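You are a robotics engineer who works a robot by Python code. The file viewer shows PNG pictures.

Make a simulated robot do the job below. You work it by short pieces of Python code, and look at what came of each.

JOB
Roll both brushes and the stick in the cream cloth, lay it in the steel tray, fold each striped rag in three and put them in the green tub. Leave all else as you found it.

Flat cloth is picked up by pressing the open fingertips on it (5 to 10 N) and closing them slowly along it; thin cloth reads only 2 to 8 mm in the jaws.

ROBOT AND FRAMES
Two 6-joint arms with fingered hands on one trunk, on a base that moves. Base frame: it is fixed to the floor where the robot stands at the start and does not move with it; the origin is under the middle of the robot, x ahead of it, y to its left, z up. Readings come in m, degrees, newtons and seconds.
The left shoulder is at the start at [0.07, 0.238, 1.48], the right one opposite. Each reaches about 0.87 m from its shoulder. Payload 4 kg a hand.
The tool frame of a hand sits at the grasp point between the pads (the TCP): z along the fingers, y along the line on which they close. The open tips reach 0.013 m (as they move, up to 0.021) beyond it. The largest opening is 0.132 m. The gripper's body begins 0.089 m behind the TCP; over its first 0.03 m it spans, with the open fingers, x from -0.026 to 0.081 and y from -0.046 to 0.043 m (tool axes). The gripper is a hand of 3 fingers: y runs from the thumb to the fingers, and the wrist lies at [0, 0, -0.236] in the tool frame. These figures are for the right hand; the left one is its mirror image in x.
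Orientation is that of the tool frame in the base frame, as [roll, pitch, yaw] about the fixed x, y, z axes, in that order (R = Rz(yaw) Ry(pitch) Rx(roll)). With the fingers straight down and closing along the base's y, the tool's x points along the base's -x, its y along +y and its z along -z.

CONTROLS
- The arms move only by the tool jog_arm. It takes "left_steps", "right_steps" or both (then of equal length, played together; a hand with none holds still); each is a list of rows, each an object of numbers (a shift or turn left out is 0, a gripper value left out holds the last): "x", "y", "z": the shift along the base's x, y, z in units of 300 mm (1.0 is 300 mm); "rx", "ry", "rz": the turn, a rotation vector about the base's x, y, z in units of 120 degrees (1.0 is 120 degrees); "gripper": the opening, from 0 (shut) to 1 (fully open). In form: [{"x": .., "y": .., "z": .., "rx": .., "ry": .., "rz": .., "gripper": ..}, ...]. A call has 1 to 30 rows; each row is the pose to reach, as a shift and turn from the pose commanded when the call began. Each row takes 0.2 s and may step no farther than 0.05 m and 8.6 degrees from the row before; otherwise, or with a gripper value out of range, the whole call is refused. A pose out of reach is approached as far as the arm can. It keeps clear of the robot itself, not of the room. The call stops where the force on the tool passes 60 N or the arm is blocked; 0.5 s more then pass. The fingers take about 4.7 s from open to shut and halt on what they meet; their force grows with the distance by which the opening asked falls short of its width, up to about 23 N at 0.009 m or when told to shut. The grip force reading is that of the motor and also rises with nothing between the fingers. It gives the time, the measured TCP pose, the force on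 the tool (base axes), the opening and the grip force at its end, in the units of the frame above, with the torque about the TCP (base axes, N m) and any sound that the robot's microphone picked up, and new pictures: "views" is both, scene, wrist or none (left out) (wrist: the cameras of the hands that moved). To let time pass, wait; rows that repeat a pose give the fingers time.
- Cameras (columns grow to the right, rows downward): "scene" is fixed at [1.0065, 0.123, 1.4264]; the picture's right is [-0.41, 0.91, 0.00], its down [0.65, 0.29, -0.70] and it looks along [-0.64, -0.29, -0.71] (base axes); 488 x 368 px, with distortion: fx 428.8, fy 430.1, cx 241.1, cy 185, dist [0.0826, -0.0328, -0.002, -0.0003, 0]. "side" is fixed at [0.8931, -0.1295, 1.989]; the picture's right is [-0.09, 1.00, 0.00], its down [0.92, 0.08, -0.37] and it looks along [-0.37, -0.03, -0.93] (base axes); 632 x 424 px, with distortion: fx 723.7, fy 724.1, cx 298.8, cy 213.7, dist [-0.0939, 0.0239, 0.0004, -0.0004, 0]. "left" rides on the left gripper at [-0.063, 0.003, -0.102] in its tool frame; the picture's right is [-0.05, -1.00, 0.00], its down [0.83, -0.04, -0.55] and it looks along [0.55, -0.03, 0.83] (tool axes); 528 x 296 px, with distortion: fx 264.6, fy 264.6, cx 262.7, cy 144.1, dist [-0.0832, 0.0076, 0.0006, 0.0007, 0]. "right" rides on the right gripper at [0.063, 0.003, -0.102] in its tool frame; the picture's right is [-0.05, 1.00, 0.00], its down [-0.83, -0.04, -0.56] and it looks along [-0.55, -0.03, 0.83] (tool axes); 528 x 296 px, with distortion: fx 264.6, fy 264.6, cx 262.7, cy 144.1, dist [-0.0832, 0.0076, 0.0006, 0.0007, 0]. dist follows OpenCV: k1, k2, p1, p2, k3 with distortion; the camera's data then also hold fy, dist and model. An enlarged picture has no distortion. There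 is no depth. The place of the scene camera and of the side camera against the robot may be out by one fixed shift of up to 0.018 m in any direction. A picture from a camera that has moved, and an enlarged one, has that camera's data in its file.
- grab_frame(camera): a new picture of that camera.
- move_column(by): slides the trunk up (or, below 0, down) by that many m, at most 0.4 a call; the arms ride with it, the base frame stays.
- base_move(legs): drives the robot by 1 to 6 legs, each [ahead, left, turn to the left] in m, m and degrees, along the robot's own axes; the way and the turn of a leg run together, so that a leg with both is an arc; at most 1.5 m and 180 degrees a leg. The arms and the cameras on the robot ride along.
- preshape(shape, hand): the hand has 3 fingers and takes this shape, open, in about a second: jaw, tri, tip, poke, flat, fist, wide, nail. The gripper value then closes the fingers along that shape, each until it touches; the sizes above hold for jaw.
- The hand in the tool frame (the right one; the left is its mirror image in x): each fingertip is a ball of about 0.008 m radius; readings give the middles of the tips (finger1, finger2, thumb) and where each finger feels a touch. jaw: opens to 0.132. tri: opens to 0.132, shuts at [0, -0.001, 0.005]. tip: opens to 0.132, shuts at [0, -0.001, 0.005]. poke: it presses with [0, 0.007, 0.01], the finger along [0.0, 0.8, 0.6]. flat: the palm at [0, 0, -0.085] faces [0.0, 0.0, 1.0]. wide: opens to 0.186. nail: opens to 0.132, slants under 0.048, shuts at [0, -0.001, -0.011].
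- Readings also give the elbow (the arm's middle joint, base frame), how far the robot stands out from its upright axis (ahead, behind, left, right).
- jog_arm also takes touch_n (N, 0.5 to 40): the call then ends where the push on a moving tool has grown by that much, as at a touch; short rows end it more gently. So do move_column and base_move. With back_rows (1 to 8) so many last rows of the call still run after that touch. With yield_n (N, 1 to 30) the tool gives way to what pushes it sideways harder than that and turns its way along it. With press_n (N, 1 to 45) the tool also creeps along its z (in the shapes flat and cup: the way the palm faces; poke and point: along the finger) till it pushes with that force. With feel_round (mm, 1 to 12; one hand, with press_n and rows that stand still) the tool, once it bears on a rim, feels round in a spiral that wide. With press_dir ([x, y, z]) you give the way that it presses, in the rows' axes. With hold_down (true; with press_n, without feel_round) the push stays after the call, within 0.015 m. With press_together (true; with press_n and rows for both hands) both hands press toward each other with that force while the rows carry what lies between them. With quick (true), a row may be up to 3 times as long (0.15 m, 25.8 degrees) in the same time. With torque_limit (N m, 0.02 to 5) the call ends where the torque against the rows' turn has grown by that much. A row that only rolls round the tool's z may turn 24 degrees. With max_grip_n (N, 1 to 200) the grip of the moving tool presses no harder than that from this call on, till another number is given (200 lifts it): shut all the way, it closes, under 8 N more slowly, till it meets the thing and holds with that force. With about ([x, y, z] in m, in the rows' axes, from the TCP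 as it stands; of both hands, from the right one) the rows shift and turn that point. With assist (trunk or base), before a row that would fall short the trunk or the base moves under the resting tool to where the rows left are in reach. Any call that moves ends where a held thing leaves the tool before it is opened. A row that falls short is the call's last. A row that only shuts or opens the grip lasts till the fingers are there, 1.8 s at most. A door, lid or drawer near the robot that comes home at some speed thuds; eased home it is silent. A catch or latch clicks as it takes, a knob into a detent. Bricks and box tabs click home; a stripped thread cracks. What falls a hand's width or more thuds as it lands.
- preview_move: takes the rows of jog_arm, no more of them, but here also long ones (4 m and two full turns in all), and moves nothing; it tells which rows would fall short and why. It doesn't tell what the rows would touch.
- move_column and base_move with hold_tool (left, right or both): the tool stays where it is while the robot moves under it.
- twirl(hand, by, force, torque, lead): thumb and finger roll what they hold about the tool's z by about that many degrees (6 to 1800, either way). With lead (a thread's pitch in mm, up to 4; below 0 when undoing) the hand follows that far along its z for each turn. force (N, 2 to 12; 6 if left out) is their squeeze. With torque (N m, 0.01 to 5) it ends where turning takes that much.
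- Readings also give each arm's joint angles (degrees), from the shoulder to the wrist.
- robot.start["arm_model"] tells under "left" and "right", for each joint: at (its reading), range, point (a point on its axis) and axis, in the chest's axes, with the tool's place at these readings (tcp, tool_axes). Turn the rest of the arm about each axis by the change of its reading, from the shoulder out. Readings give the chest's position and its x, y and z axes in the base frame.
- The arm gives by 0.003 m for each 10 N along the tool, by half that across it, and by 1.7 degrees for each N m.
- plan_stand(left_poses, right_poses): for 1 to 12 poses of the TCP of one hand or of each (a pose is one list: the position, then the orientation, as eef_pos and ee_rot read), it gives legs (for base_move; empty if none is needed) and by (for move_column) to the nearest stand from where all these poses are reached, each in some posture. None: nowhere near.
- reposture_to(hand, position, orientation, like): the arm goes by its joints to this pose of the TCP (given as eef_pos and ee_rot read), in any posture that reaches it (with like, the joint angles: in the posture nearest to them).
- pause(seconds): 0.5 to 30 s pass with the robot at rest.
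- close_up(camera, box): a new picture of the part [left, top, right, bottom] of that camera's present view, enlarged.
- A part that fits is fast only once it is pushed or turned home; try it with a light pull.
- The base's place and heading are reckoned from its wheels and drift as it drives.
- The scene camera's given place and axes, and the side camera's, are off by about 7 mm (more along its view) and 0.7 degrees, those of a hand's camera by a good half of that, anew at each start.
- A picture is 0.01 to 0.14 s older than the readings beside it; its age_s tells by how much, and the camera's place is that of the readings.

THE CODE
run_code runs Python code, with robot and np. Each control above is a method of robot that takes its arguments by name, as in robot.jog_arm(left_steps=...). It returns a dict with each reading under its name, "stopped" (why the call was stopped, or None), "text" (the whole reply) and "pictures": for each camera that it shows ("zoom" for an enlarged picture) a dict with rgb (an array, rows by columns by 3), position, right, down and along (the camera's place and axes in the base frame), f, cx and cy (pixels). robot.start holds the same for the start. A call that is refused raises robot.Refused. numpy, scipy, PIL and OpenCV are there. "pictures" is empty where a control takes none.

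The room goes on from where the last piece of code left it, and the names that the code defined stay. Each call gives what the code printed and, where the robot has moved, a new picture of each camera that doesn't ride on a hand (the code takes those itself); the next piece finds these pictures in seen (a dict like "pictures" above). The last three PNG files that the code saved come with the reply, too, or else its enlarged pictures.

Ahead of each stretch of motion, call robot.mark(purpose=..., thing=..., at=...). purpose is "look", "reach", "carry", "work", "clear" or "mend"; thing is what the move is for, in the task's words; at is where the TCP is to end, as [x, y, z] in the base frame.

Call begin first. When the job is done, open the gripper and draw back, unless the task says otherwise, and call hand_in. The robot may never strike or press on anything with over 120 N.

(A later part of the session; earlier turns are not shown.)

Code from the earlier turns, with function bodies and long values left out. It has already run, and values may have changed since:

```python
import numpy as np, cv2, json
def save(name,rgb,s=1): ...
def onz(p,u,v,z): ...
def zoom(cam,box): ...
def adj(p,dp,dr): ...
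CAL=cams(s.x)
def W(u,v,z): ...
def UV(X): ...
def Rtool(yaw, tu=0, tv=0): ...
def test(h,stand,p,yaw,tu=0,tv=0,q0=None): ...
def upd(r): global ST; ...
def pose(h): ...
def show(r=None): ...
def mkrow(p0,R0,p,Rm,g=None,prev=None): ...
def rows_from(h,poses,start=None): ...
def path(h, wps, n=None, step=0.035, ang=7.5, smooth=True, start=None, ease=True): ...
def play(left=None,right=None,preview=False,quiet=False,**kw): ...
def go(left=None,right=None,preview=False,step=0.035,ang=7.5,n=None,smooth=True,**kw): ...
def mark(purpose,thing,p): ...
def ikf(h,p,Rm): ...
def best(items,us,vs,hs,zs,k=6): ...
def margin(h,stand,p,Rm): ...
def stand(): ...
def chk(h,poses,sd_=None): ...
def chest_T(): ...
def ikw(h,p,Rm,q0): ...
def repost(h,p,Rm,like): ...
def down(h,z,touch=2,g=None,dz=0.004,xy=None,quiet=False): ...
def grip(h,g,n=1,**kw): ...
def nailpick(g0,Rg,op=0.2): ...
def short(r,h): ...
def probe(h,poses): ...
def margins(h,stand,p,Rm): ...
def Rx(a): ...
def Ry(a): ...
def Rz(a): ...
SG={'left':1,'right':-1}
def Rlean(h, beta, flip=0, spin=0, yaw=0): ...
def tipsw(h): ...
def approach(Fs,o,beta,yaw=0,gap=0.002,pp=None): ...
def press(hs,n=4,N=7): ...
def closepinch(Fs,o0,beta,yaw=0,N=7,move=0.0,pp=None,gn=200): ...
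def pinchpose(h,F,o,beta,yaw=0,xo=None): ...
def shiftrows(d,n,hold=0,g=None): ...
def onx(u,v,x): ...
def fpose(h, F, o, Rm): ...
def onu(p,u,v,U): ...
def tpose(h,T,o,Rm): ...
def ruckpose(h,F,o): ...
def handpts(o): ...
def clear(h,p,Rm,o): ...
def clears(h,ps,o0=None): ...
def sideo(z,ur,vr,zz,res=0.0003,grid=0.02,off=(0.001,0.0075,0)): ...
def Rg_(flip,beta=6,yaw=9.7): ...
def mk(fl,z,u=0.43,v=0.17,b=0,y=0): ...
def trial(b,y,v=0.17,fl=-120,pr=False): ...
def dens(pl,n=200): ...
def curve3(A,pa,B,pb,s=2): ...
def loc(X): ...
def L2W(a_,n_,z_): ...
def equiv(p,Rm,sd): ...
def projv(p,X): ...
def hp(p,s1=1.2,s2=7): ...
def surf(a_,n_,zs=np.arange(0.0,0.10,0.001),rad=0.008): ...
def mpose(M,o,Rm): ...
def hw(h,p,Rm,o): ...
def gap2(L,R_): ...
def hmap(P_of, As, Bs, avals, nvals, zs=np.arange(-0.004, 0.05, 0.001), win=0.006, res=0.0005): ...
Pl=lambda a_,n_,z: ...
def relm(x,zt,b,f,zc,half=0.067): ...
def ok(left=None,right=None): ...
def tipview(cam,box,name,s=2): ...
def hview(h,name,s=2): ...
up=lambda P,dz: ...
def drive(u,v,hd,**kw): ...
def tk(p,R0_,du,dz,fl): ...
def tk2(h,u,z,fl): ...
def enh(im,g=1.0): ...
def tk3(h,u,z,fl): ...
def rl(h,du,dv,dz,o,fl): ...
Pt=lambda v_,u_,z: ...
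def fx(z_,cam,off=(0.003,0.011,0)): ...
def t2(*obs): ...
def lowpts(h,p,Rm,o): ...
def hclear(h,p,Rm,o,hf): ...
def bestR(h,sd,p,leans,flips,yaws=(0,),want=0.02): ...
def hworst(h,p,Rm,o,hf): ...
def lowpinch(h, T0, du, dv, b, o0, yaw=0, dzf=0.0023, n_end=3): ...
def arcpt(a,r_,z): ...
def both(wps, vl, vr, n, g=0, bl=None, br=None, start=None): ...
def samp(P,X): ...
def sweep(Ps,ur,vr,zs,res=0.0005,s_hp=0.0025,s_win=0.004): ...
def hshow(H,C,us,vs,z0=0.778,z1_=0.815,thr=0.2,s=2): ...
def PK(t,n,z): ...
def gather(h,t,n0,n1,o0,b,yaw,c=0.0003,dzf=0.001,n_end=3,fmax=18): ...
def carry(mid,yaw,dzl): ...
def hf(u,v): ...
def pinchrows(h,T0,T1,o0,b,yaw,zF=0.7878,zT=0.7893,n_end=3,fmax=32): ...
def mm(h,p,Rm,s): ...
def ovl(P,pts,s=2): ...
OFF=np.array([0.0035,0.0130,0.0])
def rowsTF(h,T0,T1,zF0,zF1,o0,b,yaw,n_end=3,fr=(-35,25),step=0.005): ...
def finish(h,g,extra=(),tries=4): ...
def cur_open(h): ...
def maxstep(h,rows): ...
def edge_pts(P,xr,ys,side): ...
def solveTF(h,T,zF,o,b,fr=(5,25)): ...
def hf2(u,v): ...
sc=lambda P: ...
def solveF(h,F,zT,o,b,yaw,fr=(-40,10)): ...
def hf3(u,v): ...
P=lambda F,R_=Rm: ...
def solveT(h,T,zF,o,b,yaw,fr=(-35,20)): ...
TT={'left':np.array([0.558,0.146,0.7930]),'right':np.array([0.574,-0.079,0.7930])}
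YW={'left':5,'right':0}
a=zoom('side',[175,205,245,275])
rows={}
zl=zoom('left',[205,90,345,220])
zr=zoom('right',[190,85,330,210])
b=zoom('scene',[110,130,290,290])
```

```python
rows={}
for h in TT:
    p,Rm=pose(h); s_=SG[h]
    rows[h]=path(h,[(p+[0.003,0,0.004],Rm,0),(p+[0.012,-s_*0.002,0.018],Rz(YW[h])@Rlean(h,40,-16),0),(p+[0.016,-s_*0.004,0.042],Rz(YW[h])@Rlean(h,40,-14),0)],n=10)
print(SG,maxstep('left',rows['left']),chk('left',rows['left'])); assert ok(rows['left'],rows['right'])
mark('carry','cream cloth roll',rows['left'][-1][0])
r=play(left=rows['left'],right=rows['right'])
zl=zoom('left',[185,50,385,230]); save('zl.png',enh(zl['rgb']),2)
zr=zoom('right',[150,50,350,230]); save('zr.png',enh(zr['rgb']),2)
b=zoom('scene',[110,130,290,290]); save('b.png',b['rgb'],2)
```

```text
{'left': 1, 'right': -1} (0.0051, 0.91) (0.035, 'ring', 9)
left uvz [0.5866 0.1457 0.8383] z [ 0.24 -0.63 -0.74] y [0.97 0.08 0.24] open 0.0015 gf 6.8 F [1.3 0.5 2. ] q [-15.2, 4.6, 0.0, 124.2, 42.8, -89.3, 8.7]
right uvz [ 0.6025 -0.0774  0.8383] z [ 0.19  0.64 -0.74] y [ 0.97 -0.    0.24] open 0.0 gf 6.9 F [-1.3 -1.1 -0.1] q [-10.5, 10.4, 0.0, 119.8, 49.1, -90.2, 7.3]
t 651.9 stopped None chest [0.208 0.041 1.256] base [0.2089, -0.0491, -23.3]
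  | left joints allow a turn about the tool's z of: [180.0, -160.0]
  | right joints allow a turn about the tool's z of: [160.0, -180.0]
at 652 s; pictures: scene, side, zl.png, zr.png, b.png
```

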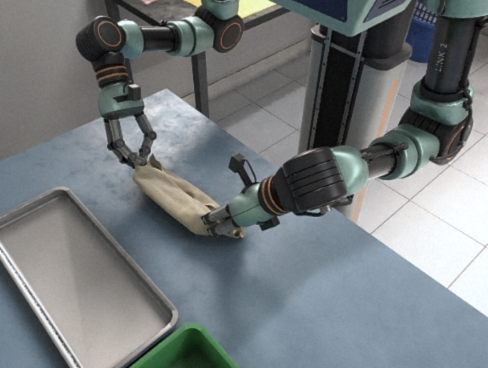

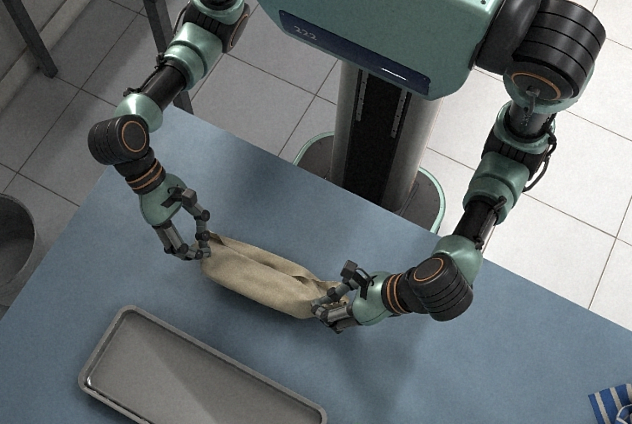

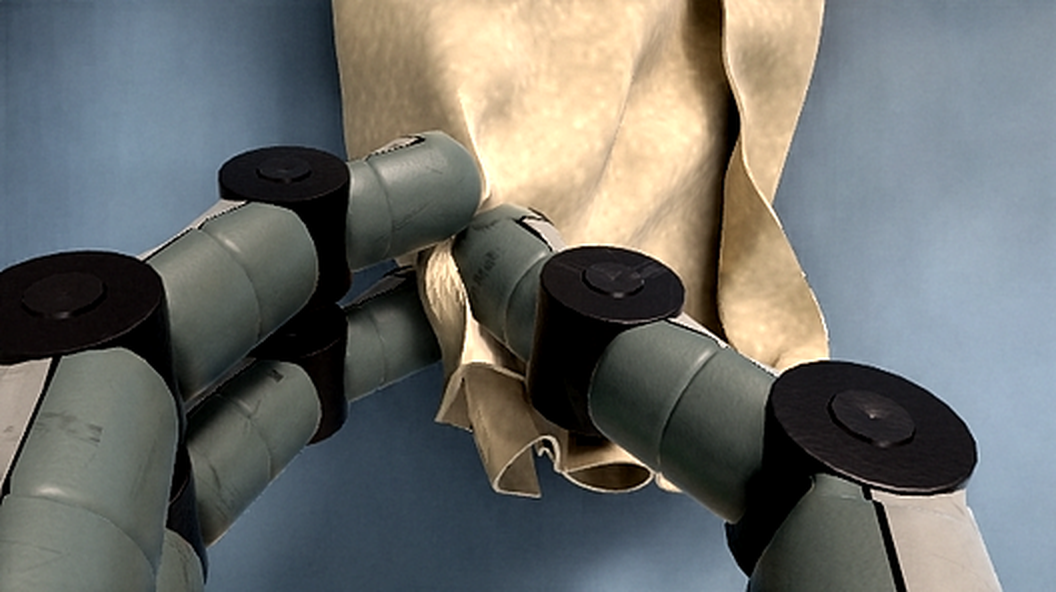

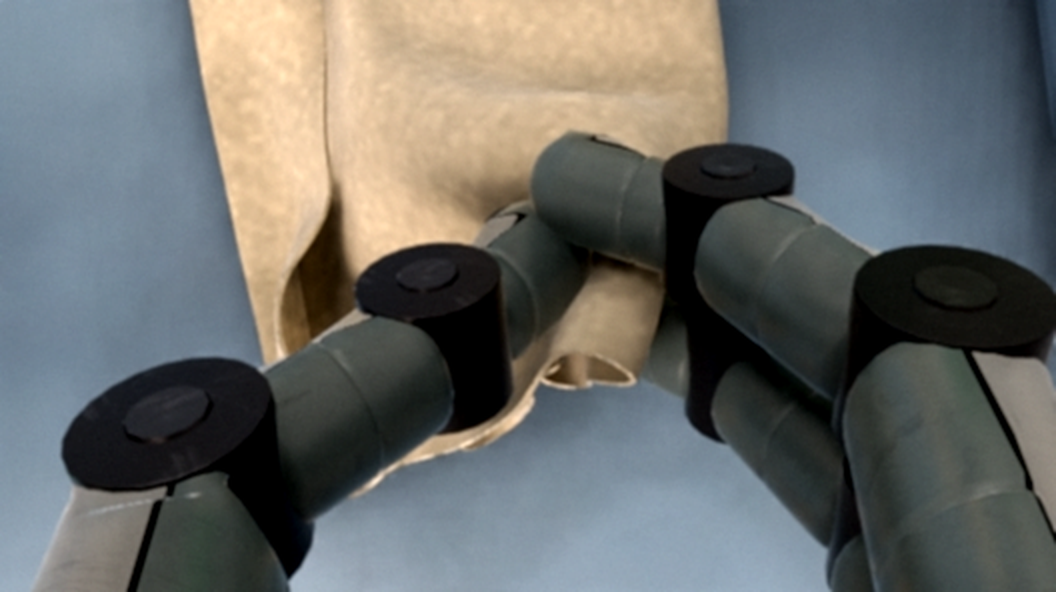

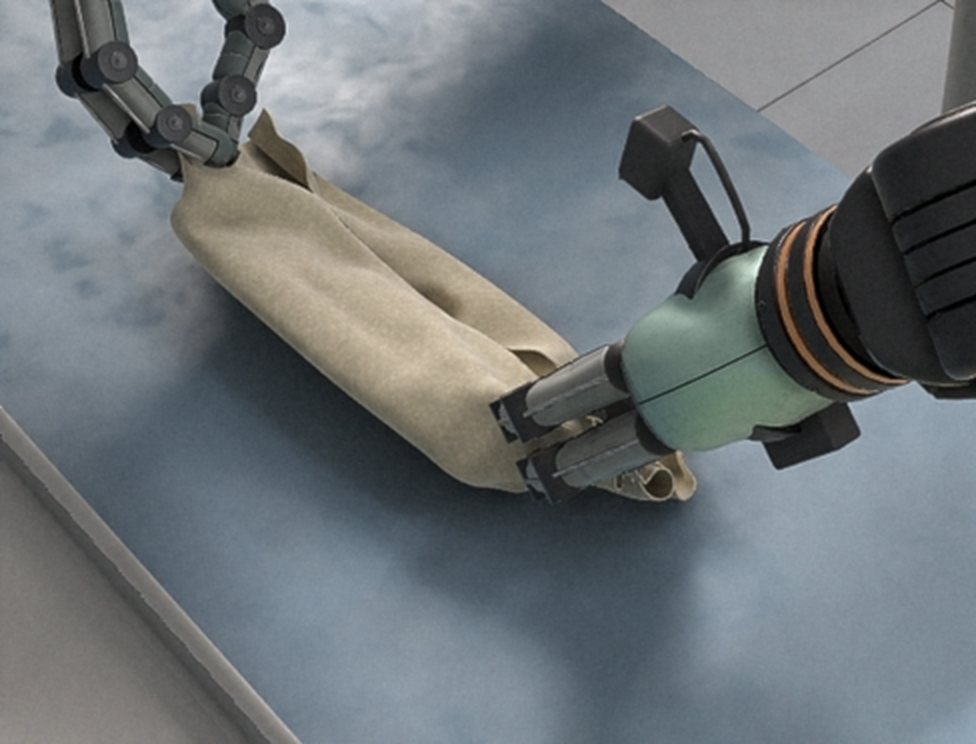

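```python
a=zoom('side',[180,200,370,340]); save('a.png',a['rgb'],2); A=fx(a,'side',OFF); B=fx(b,'scene',OFF)
cl9=hview('left','l.png'); C9=adj(cl9,*CAL['left']); cr9=hview('right','r.png')
ZL=adj(zoom('left',[200,0,380,120]),*CAL['left'])
us,vs,H,C=sweep([ZL,A],(0.51,0.64),(0.02,0.12),np.arange(0.78,0.85,0.001),res=0.0004,s_hp=0.002,s_win=0.005)
for i in range(0,len(us),14): print('%.3f'%us[i],' '.join('%4d'%round((H[i,j]-0.78)*1000) if C[i,j]>0.22 else '   .' for j in range(0,len(vs),25)))
print('     ',' '.join('%4d'%round(x*1000) for x in vs[::25]))
```

```text
0.640   42   43   17    0    1   30    .    .    .    .
0.634   41   43   68   69   31   31    .    .    .    .
0.629   66   67   68   69   31   31   32    .    .    .
0.623   38   67   27   29   31   31    .    .    .    .
0.618   23   24   27   29    .    6   20    .    .    .
0.612    .    .   60   39    .    .    .    .    .    .
0.606    .    .   40   39    .    .    .    .    .    .
0.601   30   42    .   28    .    .    .    .    .    .
0.595   47   44    .    .    .    .    .    .    .    .
0.590   47   47    .    .   11    .    .    .    .    .
0.584   47    .    .    .    .    .    .    .    .    .
0.578   47    .    .    .    .    .    .    .    .    .
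0.573   37    .    .    .    .    .    .    .    .    .
0.567   36   34    .    .    .    .    .    9    .    .
0.562   18   16    .    2   10   10   10    9    .    .
0.556   19   15    5    2    8    8   10    8    .    .
0.550    0    8    4   12    7    .    .    .    .    .
0.545    0    4    2   13    .    .    .    .    .    .
0.539    0    0    0    .    .    .    .    .    .    .
0.534    .    0    0    0    2    0    0    0    0    .
0.528    .    .    0    0    0    0    0    0    0    .
0.522    .    .    .    .    0    0    0    .    .    .
0.517    .    .    .    .    .    .    .    .    .    .
0.511    .    .    .    .    .    .    .    .    .    .
       120  110  100   90   80   70   60   50   40   30
at 652 s; pictures: a.png, l.png, r.png
```

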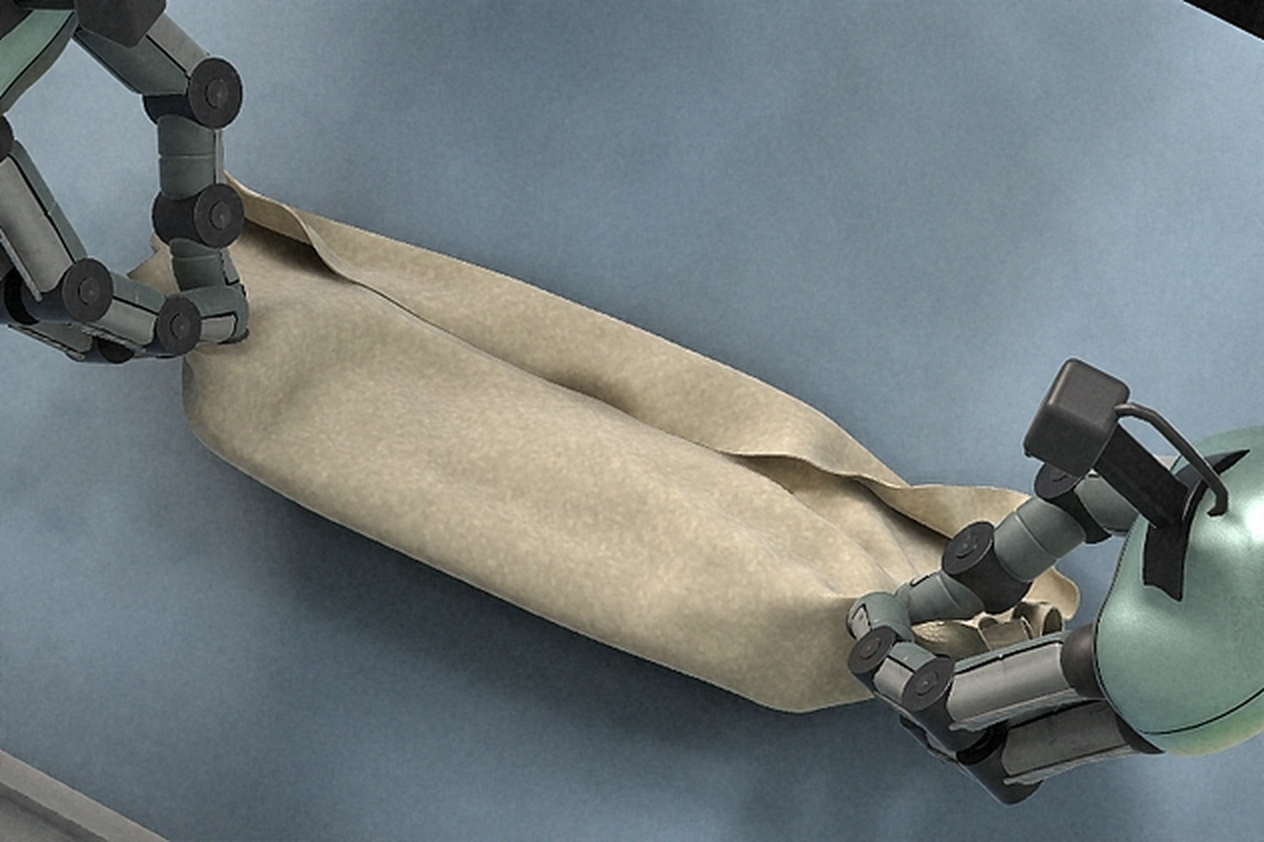

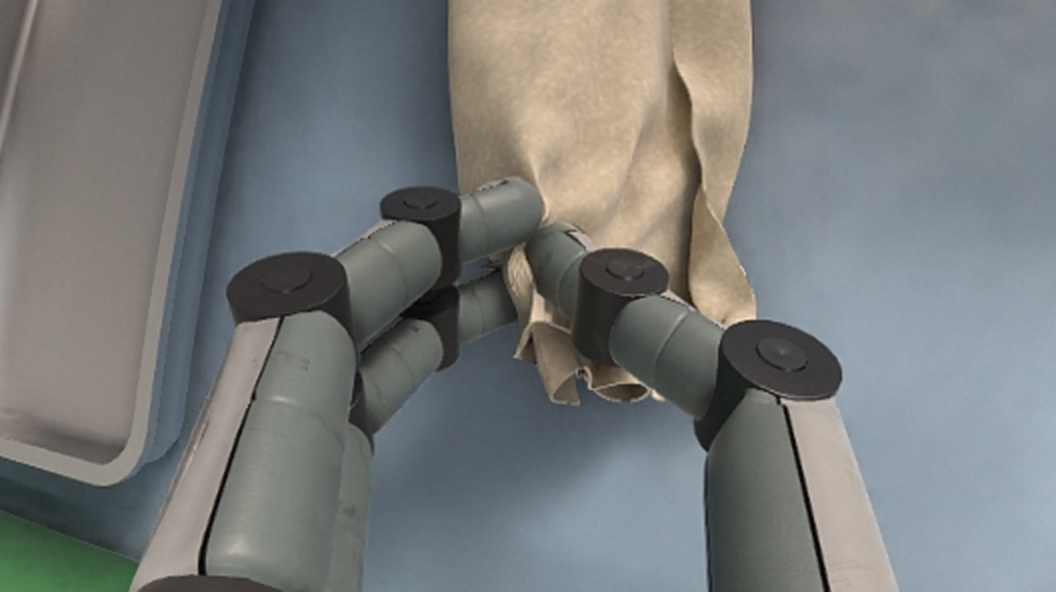

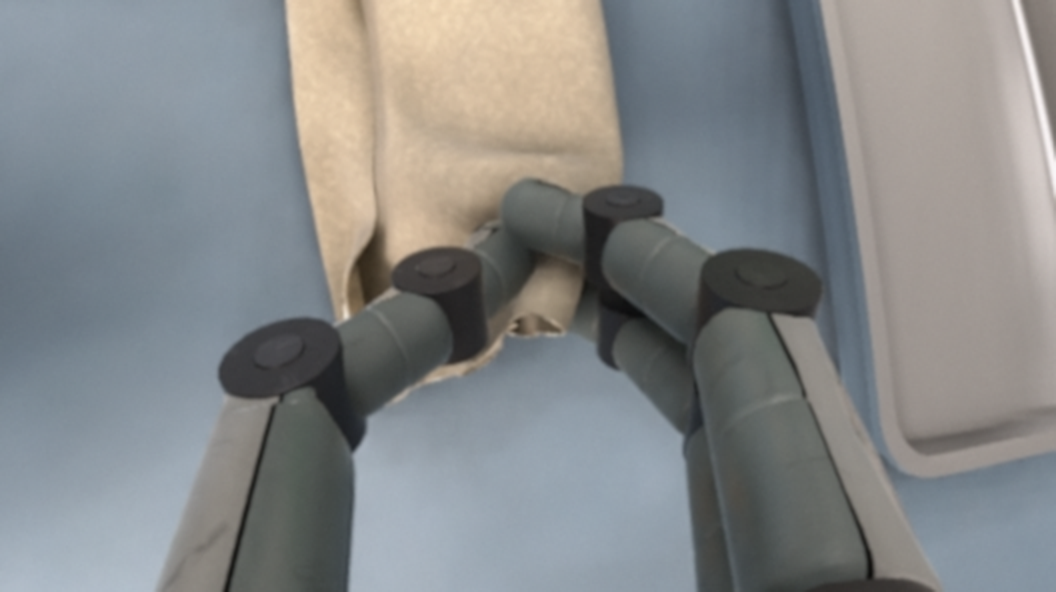

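```python
VV={'left':0.1505,'right':-0.0725}
rows={}
for h in TT:
    p,Rm=pose(h); y=YW[h]
    rows[h]=path(h,[(p+[0.012,0.001,0.035],Rz(y*0.7)@Rlean(h,40,-16),0),((0.68,VV[h],0.895),Rlean(h,40,-20),0),((0.80,VV[h],0.895),Rlean(h,38,-26),0),((0.905,VV[h],0.890),Rlean(h,36,-32),0)],n=22)
    print(h,maxstep(h,rows[h]),chk(h,rows[h]),min(hclear(h,y_[0],y_[1],0,hf2) for y_ in rows[h]))
print([round(float(np.linalg.norm(x[0]-y[0])),4) for x,y in zip(rows['left'],rows['right'])][:10])
for u_,f in ((0.92,-32),(0.94,-36),(0.95,-40)):
    print(u_,f,[mm(h,(u_,VV[h],0.85),Rlean(h,36,f),stand()) for h in VV],[round(hclear(h,(u_,VV[h],0.85),Rlean(h,36,f),0,hf2),3) for h in VV])
for f in (-10,-20,-30,-36):
  for b_ in (30,36,40):
    print(f,b_,[round(hclear(h,(0.81,VV[h],0.808),Rlean(h,b_,f),0.02,hf2),3) for h in VV],[mm(h,(0.81,VV[h],0.808),Rlean(h,b_,f),stand()) for h in VV],end=' | ')
  print()
```

```text
left (0.0165, 1.14) (0.031, 'ring', 2) 0.04894239461826755
right (0.0158, 0.95) (0.038, 'ring', 2) 0.04856858826904176
[0.2236, 0.2236, 0.2235, 0.2233, 0.2232, 0.223, 0.2229, 0.2231, 0.2232, 0.2232]
0.92 -32 ['  33f', '  34f'] [np.float64(0.037), np.float64(0.037)]
0.94 -36 ['  22f', '  23f'] [np.float64(0.04), np.float64(0.04)]
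0.95 -40 ['  19f', '  20f'] [np.float64(0.045), np.float64(0.045)]
-10 30 [np.float64(0.007), np.float64(0.007)] ['  72f', '  74f'] | -10 36 [np.float64(0.008), np.float64(0.008)] ['  64f', '  65f'] | -10 40 [np.float64(0.007), np.float64(0.007)] ['  58f', '  59f'] | 
-20 30 [np.float64(0.004), np.float64(0.004)] ['  60a', '  71a'] | -20 36 [np.float64(0.005), np.float64(0.005)] ['  81a', '  89f'] | -20 40 [np.float64(0.005), np.float64(0.005)] ['  80f', '  81f'] | 
-30 30 [np.float64(0.002), np.float64(0.002)] ['  49a', '  62a'] | -30 36 [np.float64(0.002), np.float64(0.002)] ['  71a', '  83a'] | -30 40 [np.float64(0.002), np.float64(0.002)] ['  83a', '  95a'] | 
-36 30 [np.float64(0.0), np.float64(0.0)] ['  49a', '  62a'] | -36 36 [np.float64(0.0), np.float64(0.0)] ['  70a', '  84a'] | -36 40 [np.float64(-0.003), np.float64(0.001)] ['  83a', '  96a'] |
at 652 s; pictures: none, as the robot has not moved
```

```python
assert ok(rows['left'],rows['right'])
mark('carry','cream cloth roll',(0.81,0.15,0.81))
r=play(left=rows['left'],right=rows['right'])
cl9=hview('left','l.png'); C9=adj(cl9,*CAL['left']); cr9=hview('right','r.png')
b=zoom('scene',[0,190,200,368]); save('b.png',b['rgb'],2); B=fx(b,'scene',OFF)
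```

```text
left uvz [0.9051 0.1507 0.8896] z [ 0.43 -0.58 -0.69] y [0.85 0.   0.53] open 0.0015 gf 6.6 F [1.6 0.  2. ] q [35.2, 0.8, 0.0, 67.9, 38.2, -74.8, -11.9]
right uvz [ 0.9052 -0.0726  0.8896] z [ 0.42  0.59 -0.69] y [0.85 0.   0.53] open 0.0 gf 7.4 F [-1.5 -0.5 -0.5] q [35.4, 2.3, 0.0, 67.5, 40.0, -75.3, -12.2]
t 657.0 stopped None chest [0.211 0.042 1.256] base [0.2089, -0.0491, -23.3]
  | left joints allow a turn about the tool's z of: [160.0, -180.0]
  | right joints allow a turn about the tool's z of: [180.0, -160.0]
at 657 s; pictures: scene, side, l.png, r.png, b.png
```

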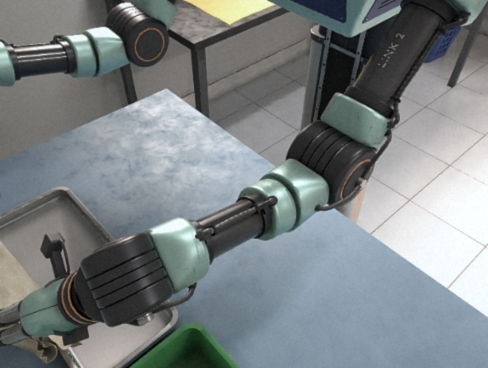

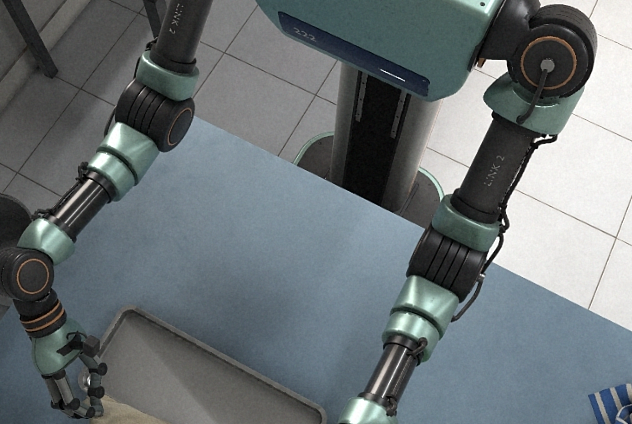

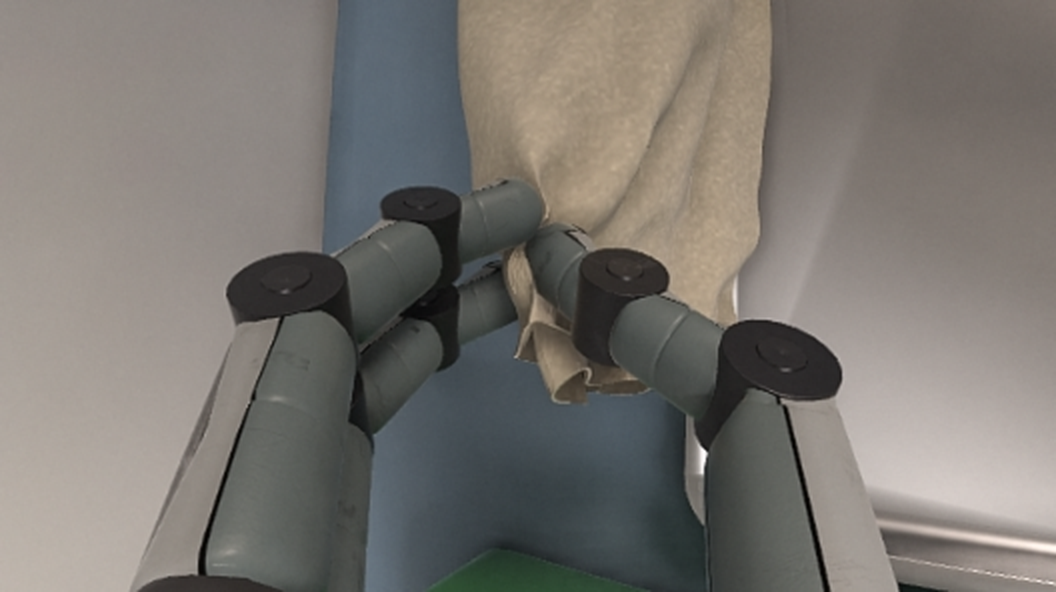

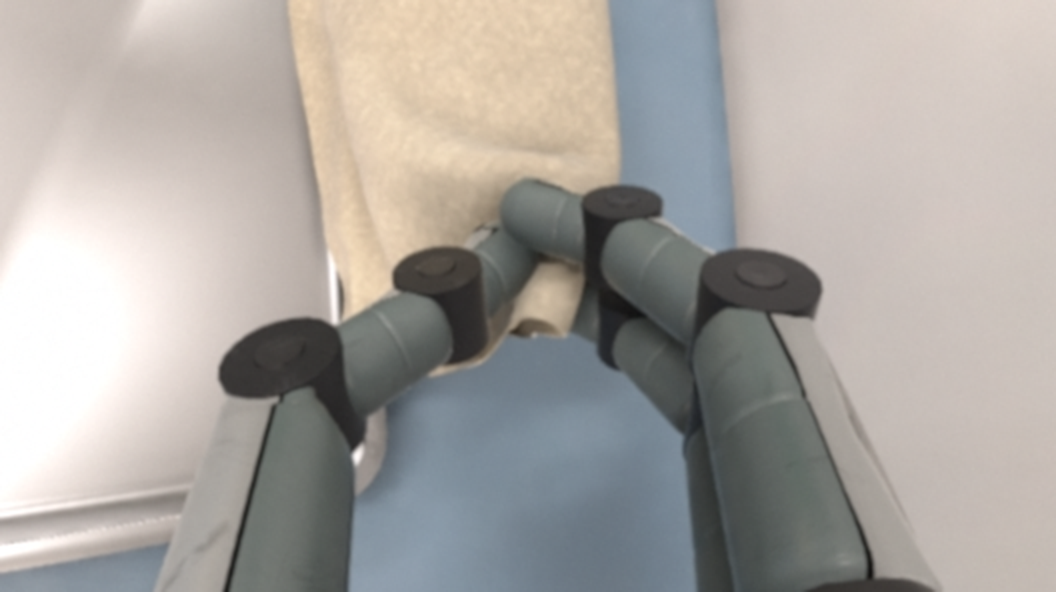

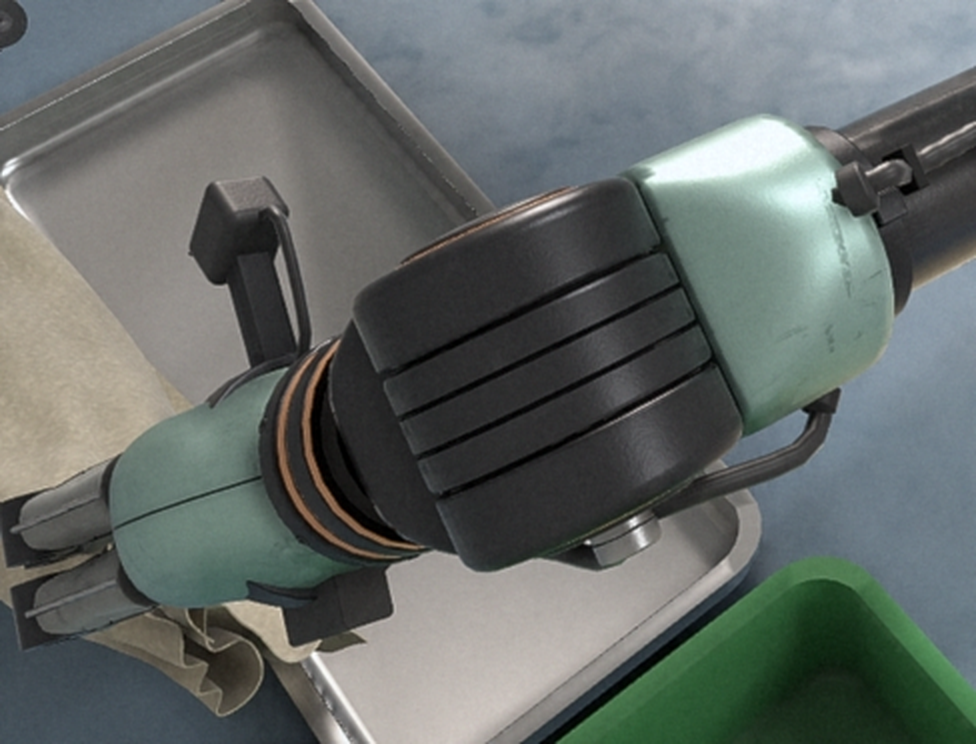

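```python
zl=zoom('left',[280,60,420,230]); save('zl.png',enh(zl['rgb']),2); ZL=adj(zl,*CAL['left'])
zr=zoom('right',[120,60,260,250]); save('zr.png',enh(zr['rgb']),2)
b=zoom('scene',[15,315,95,368]); save('b.png',b['rgb'],2); B=fx(b,'scene',OFF)
print('cam',UV(C9['position']).round(3))
for z in (0.80,0.81,0.82,0.83,0.84): print(z,[UV(onz(C9,x/2,y/2,z)).round(3)[:2] for x,y in [(772,30),(760,240),(687,450),(738,300)]],UV(onz(cr9,290/2,20/2,z)).round(3)[:2],UV(onz(cr9,387,440,z)).round(3)[:2] if False else UV(onz(cr9,387/2,440/2,z)).round(3)[:2])
```

```text
cam [0.843 0.16  0.994]
0.8 [array([0.86 , 0.058]), array([0.864, 0.133]), array([0.886, 0.208]), array([0.87 , 0.154])] [0.863 0.025] [ 0.895 -0.127]
0.81 [array([0.859, 0.064]), array([0.863, 0.135]), array([0.884, 0.206]), array([0.869, 0.154])] [0.862 0.019] [ 0.893 -0.124]
0.82 [array([0.859, 0.069]), array([0.862, 0.136]), array([0.881, 0.203]), array([0.868, 0.155])] [0.861 0.013] [ 0.89  -0.122]
0.83 [array([0.858, 0.074]), array([0.861, 0.137]), array([0.879, 0.201]), array([0.866, 0.155])] [0.86  0.008] [ 0.887 -0.12 ]
0.84 [array([0.857, 0.079]), array([0.859, 0.139]), array([0.877, 0.198]), array([0.865, 0.155])] [0.859 0.002] [ 0.885 -0.117]
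at 657 s; pictures: zl.png, zr.png, b.png
```

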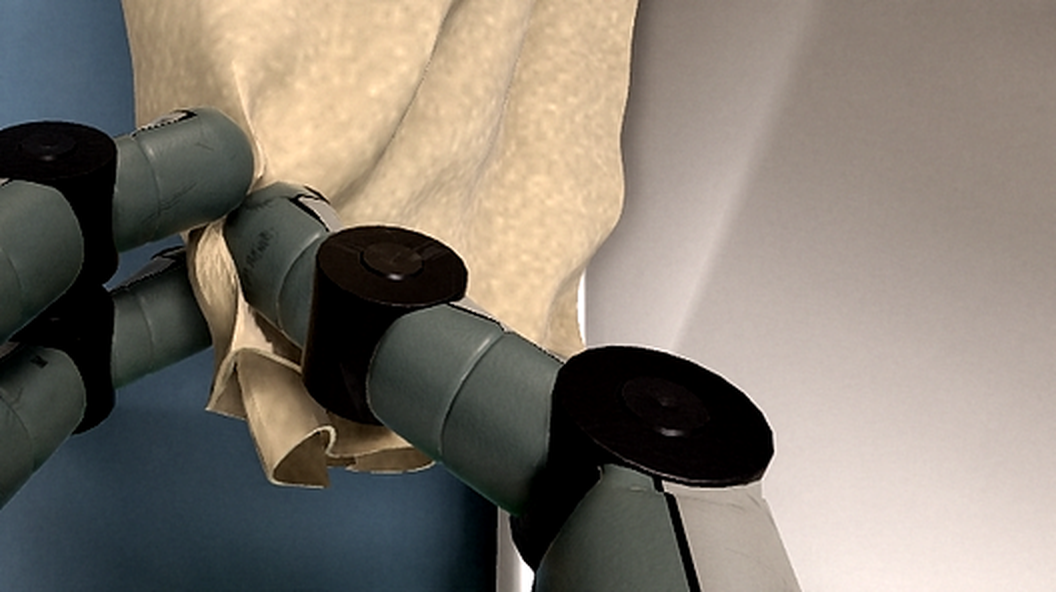

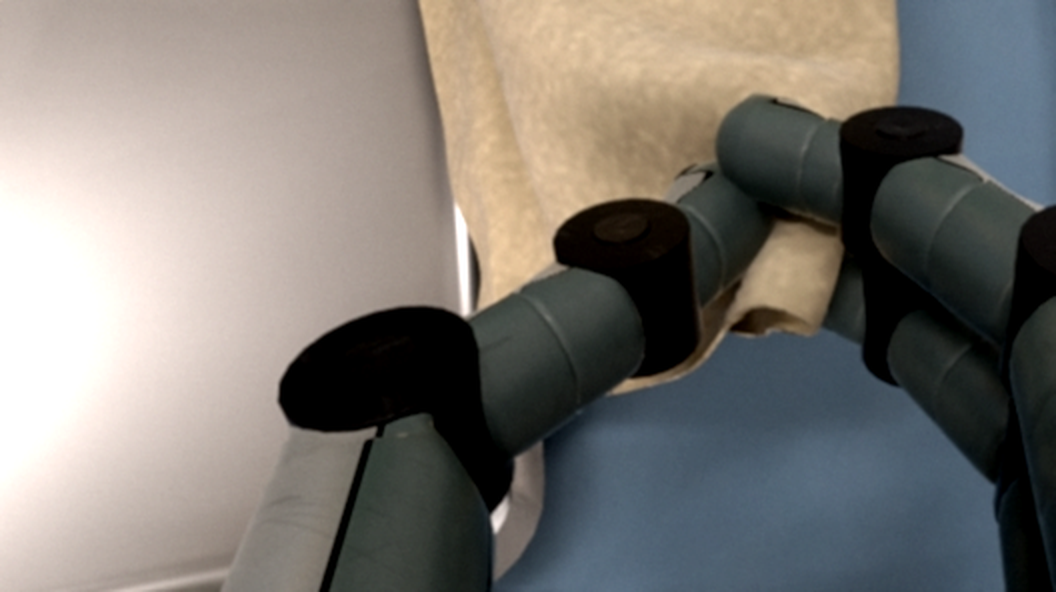

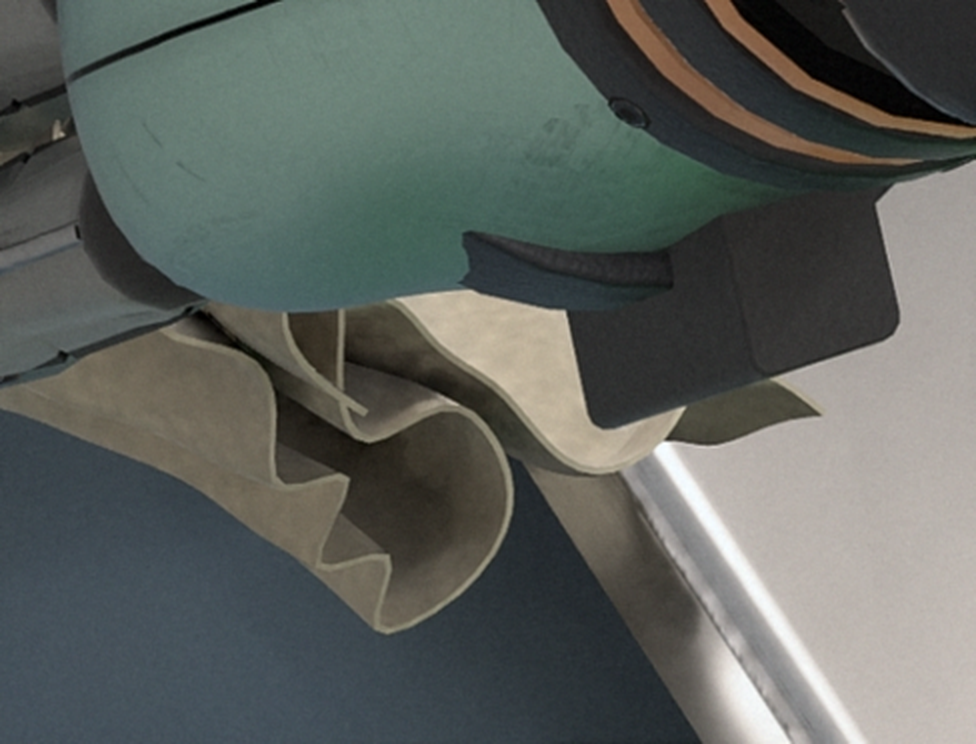

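```python
rows={h:path(h,[((0.815,VV[h],0.890),Rlean(h,36,-24),0)],n=8) for h in VV}
assert ok(rows['left'],rows['right'])
r=play(left=rows['left'],right=rows['right'])
cl9=hview('left','l.png'); C9=adj(cl9,*CAL['left']); cr9=hview('right','r.png')
b=zoom('scene',[0,190,200,368]); save('b.png',b['rgb'],2); B=fx(b,'scene',OFF)
```

```text
left uvz [0.8152 0.1501 0.8898] z [ 0.33 -0.59 -0.74] y [0.92 0.   0.4 ] open 0.0015 gf 6.9 F [1.2 0.3 1.8] q [23.6, 1.3, 0.0, 88.6, 37.4, -88.7, -1.0]
right uvz [ 0.8144 -0.0723  0.8897] z [ 0.33  0.59 -0.74] y [ 0.91 -0.01  0.41] open 0.0 gf 7.4 F [-0.9 -0.9  0.1] q [22.8, 2.8, 0.0, 89.6, 38.8, -88.1, -0.7]
t 659.2 stopped None chest [0.21  0.042 1.256] base [0.2089, -0.0491, -23.3]
  | left joints allow a turn about the tool's z of: [170.0, -170.0]
  | right joints allow a turn about the tool's z of: [170.0, -170.0]
at 659 s; pictures: scene, side, l.png, r.png, b.png
```

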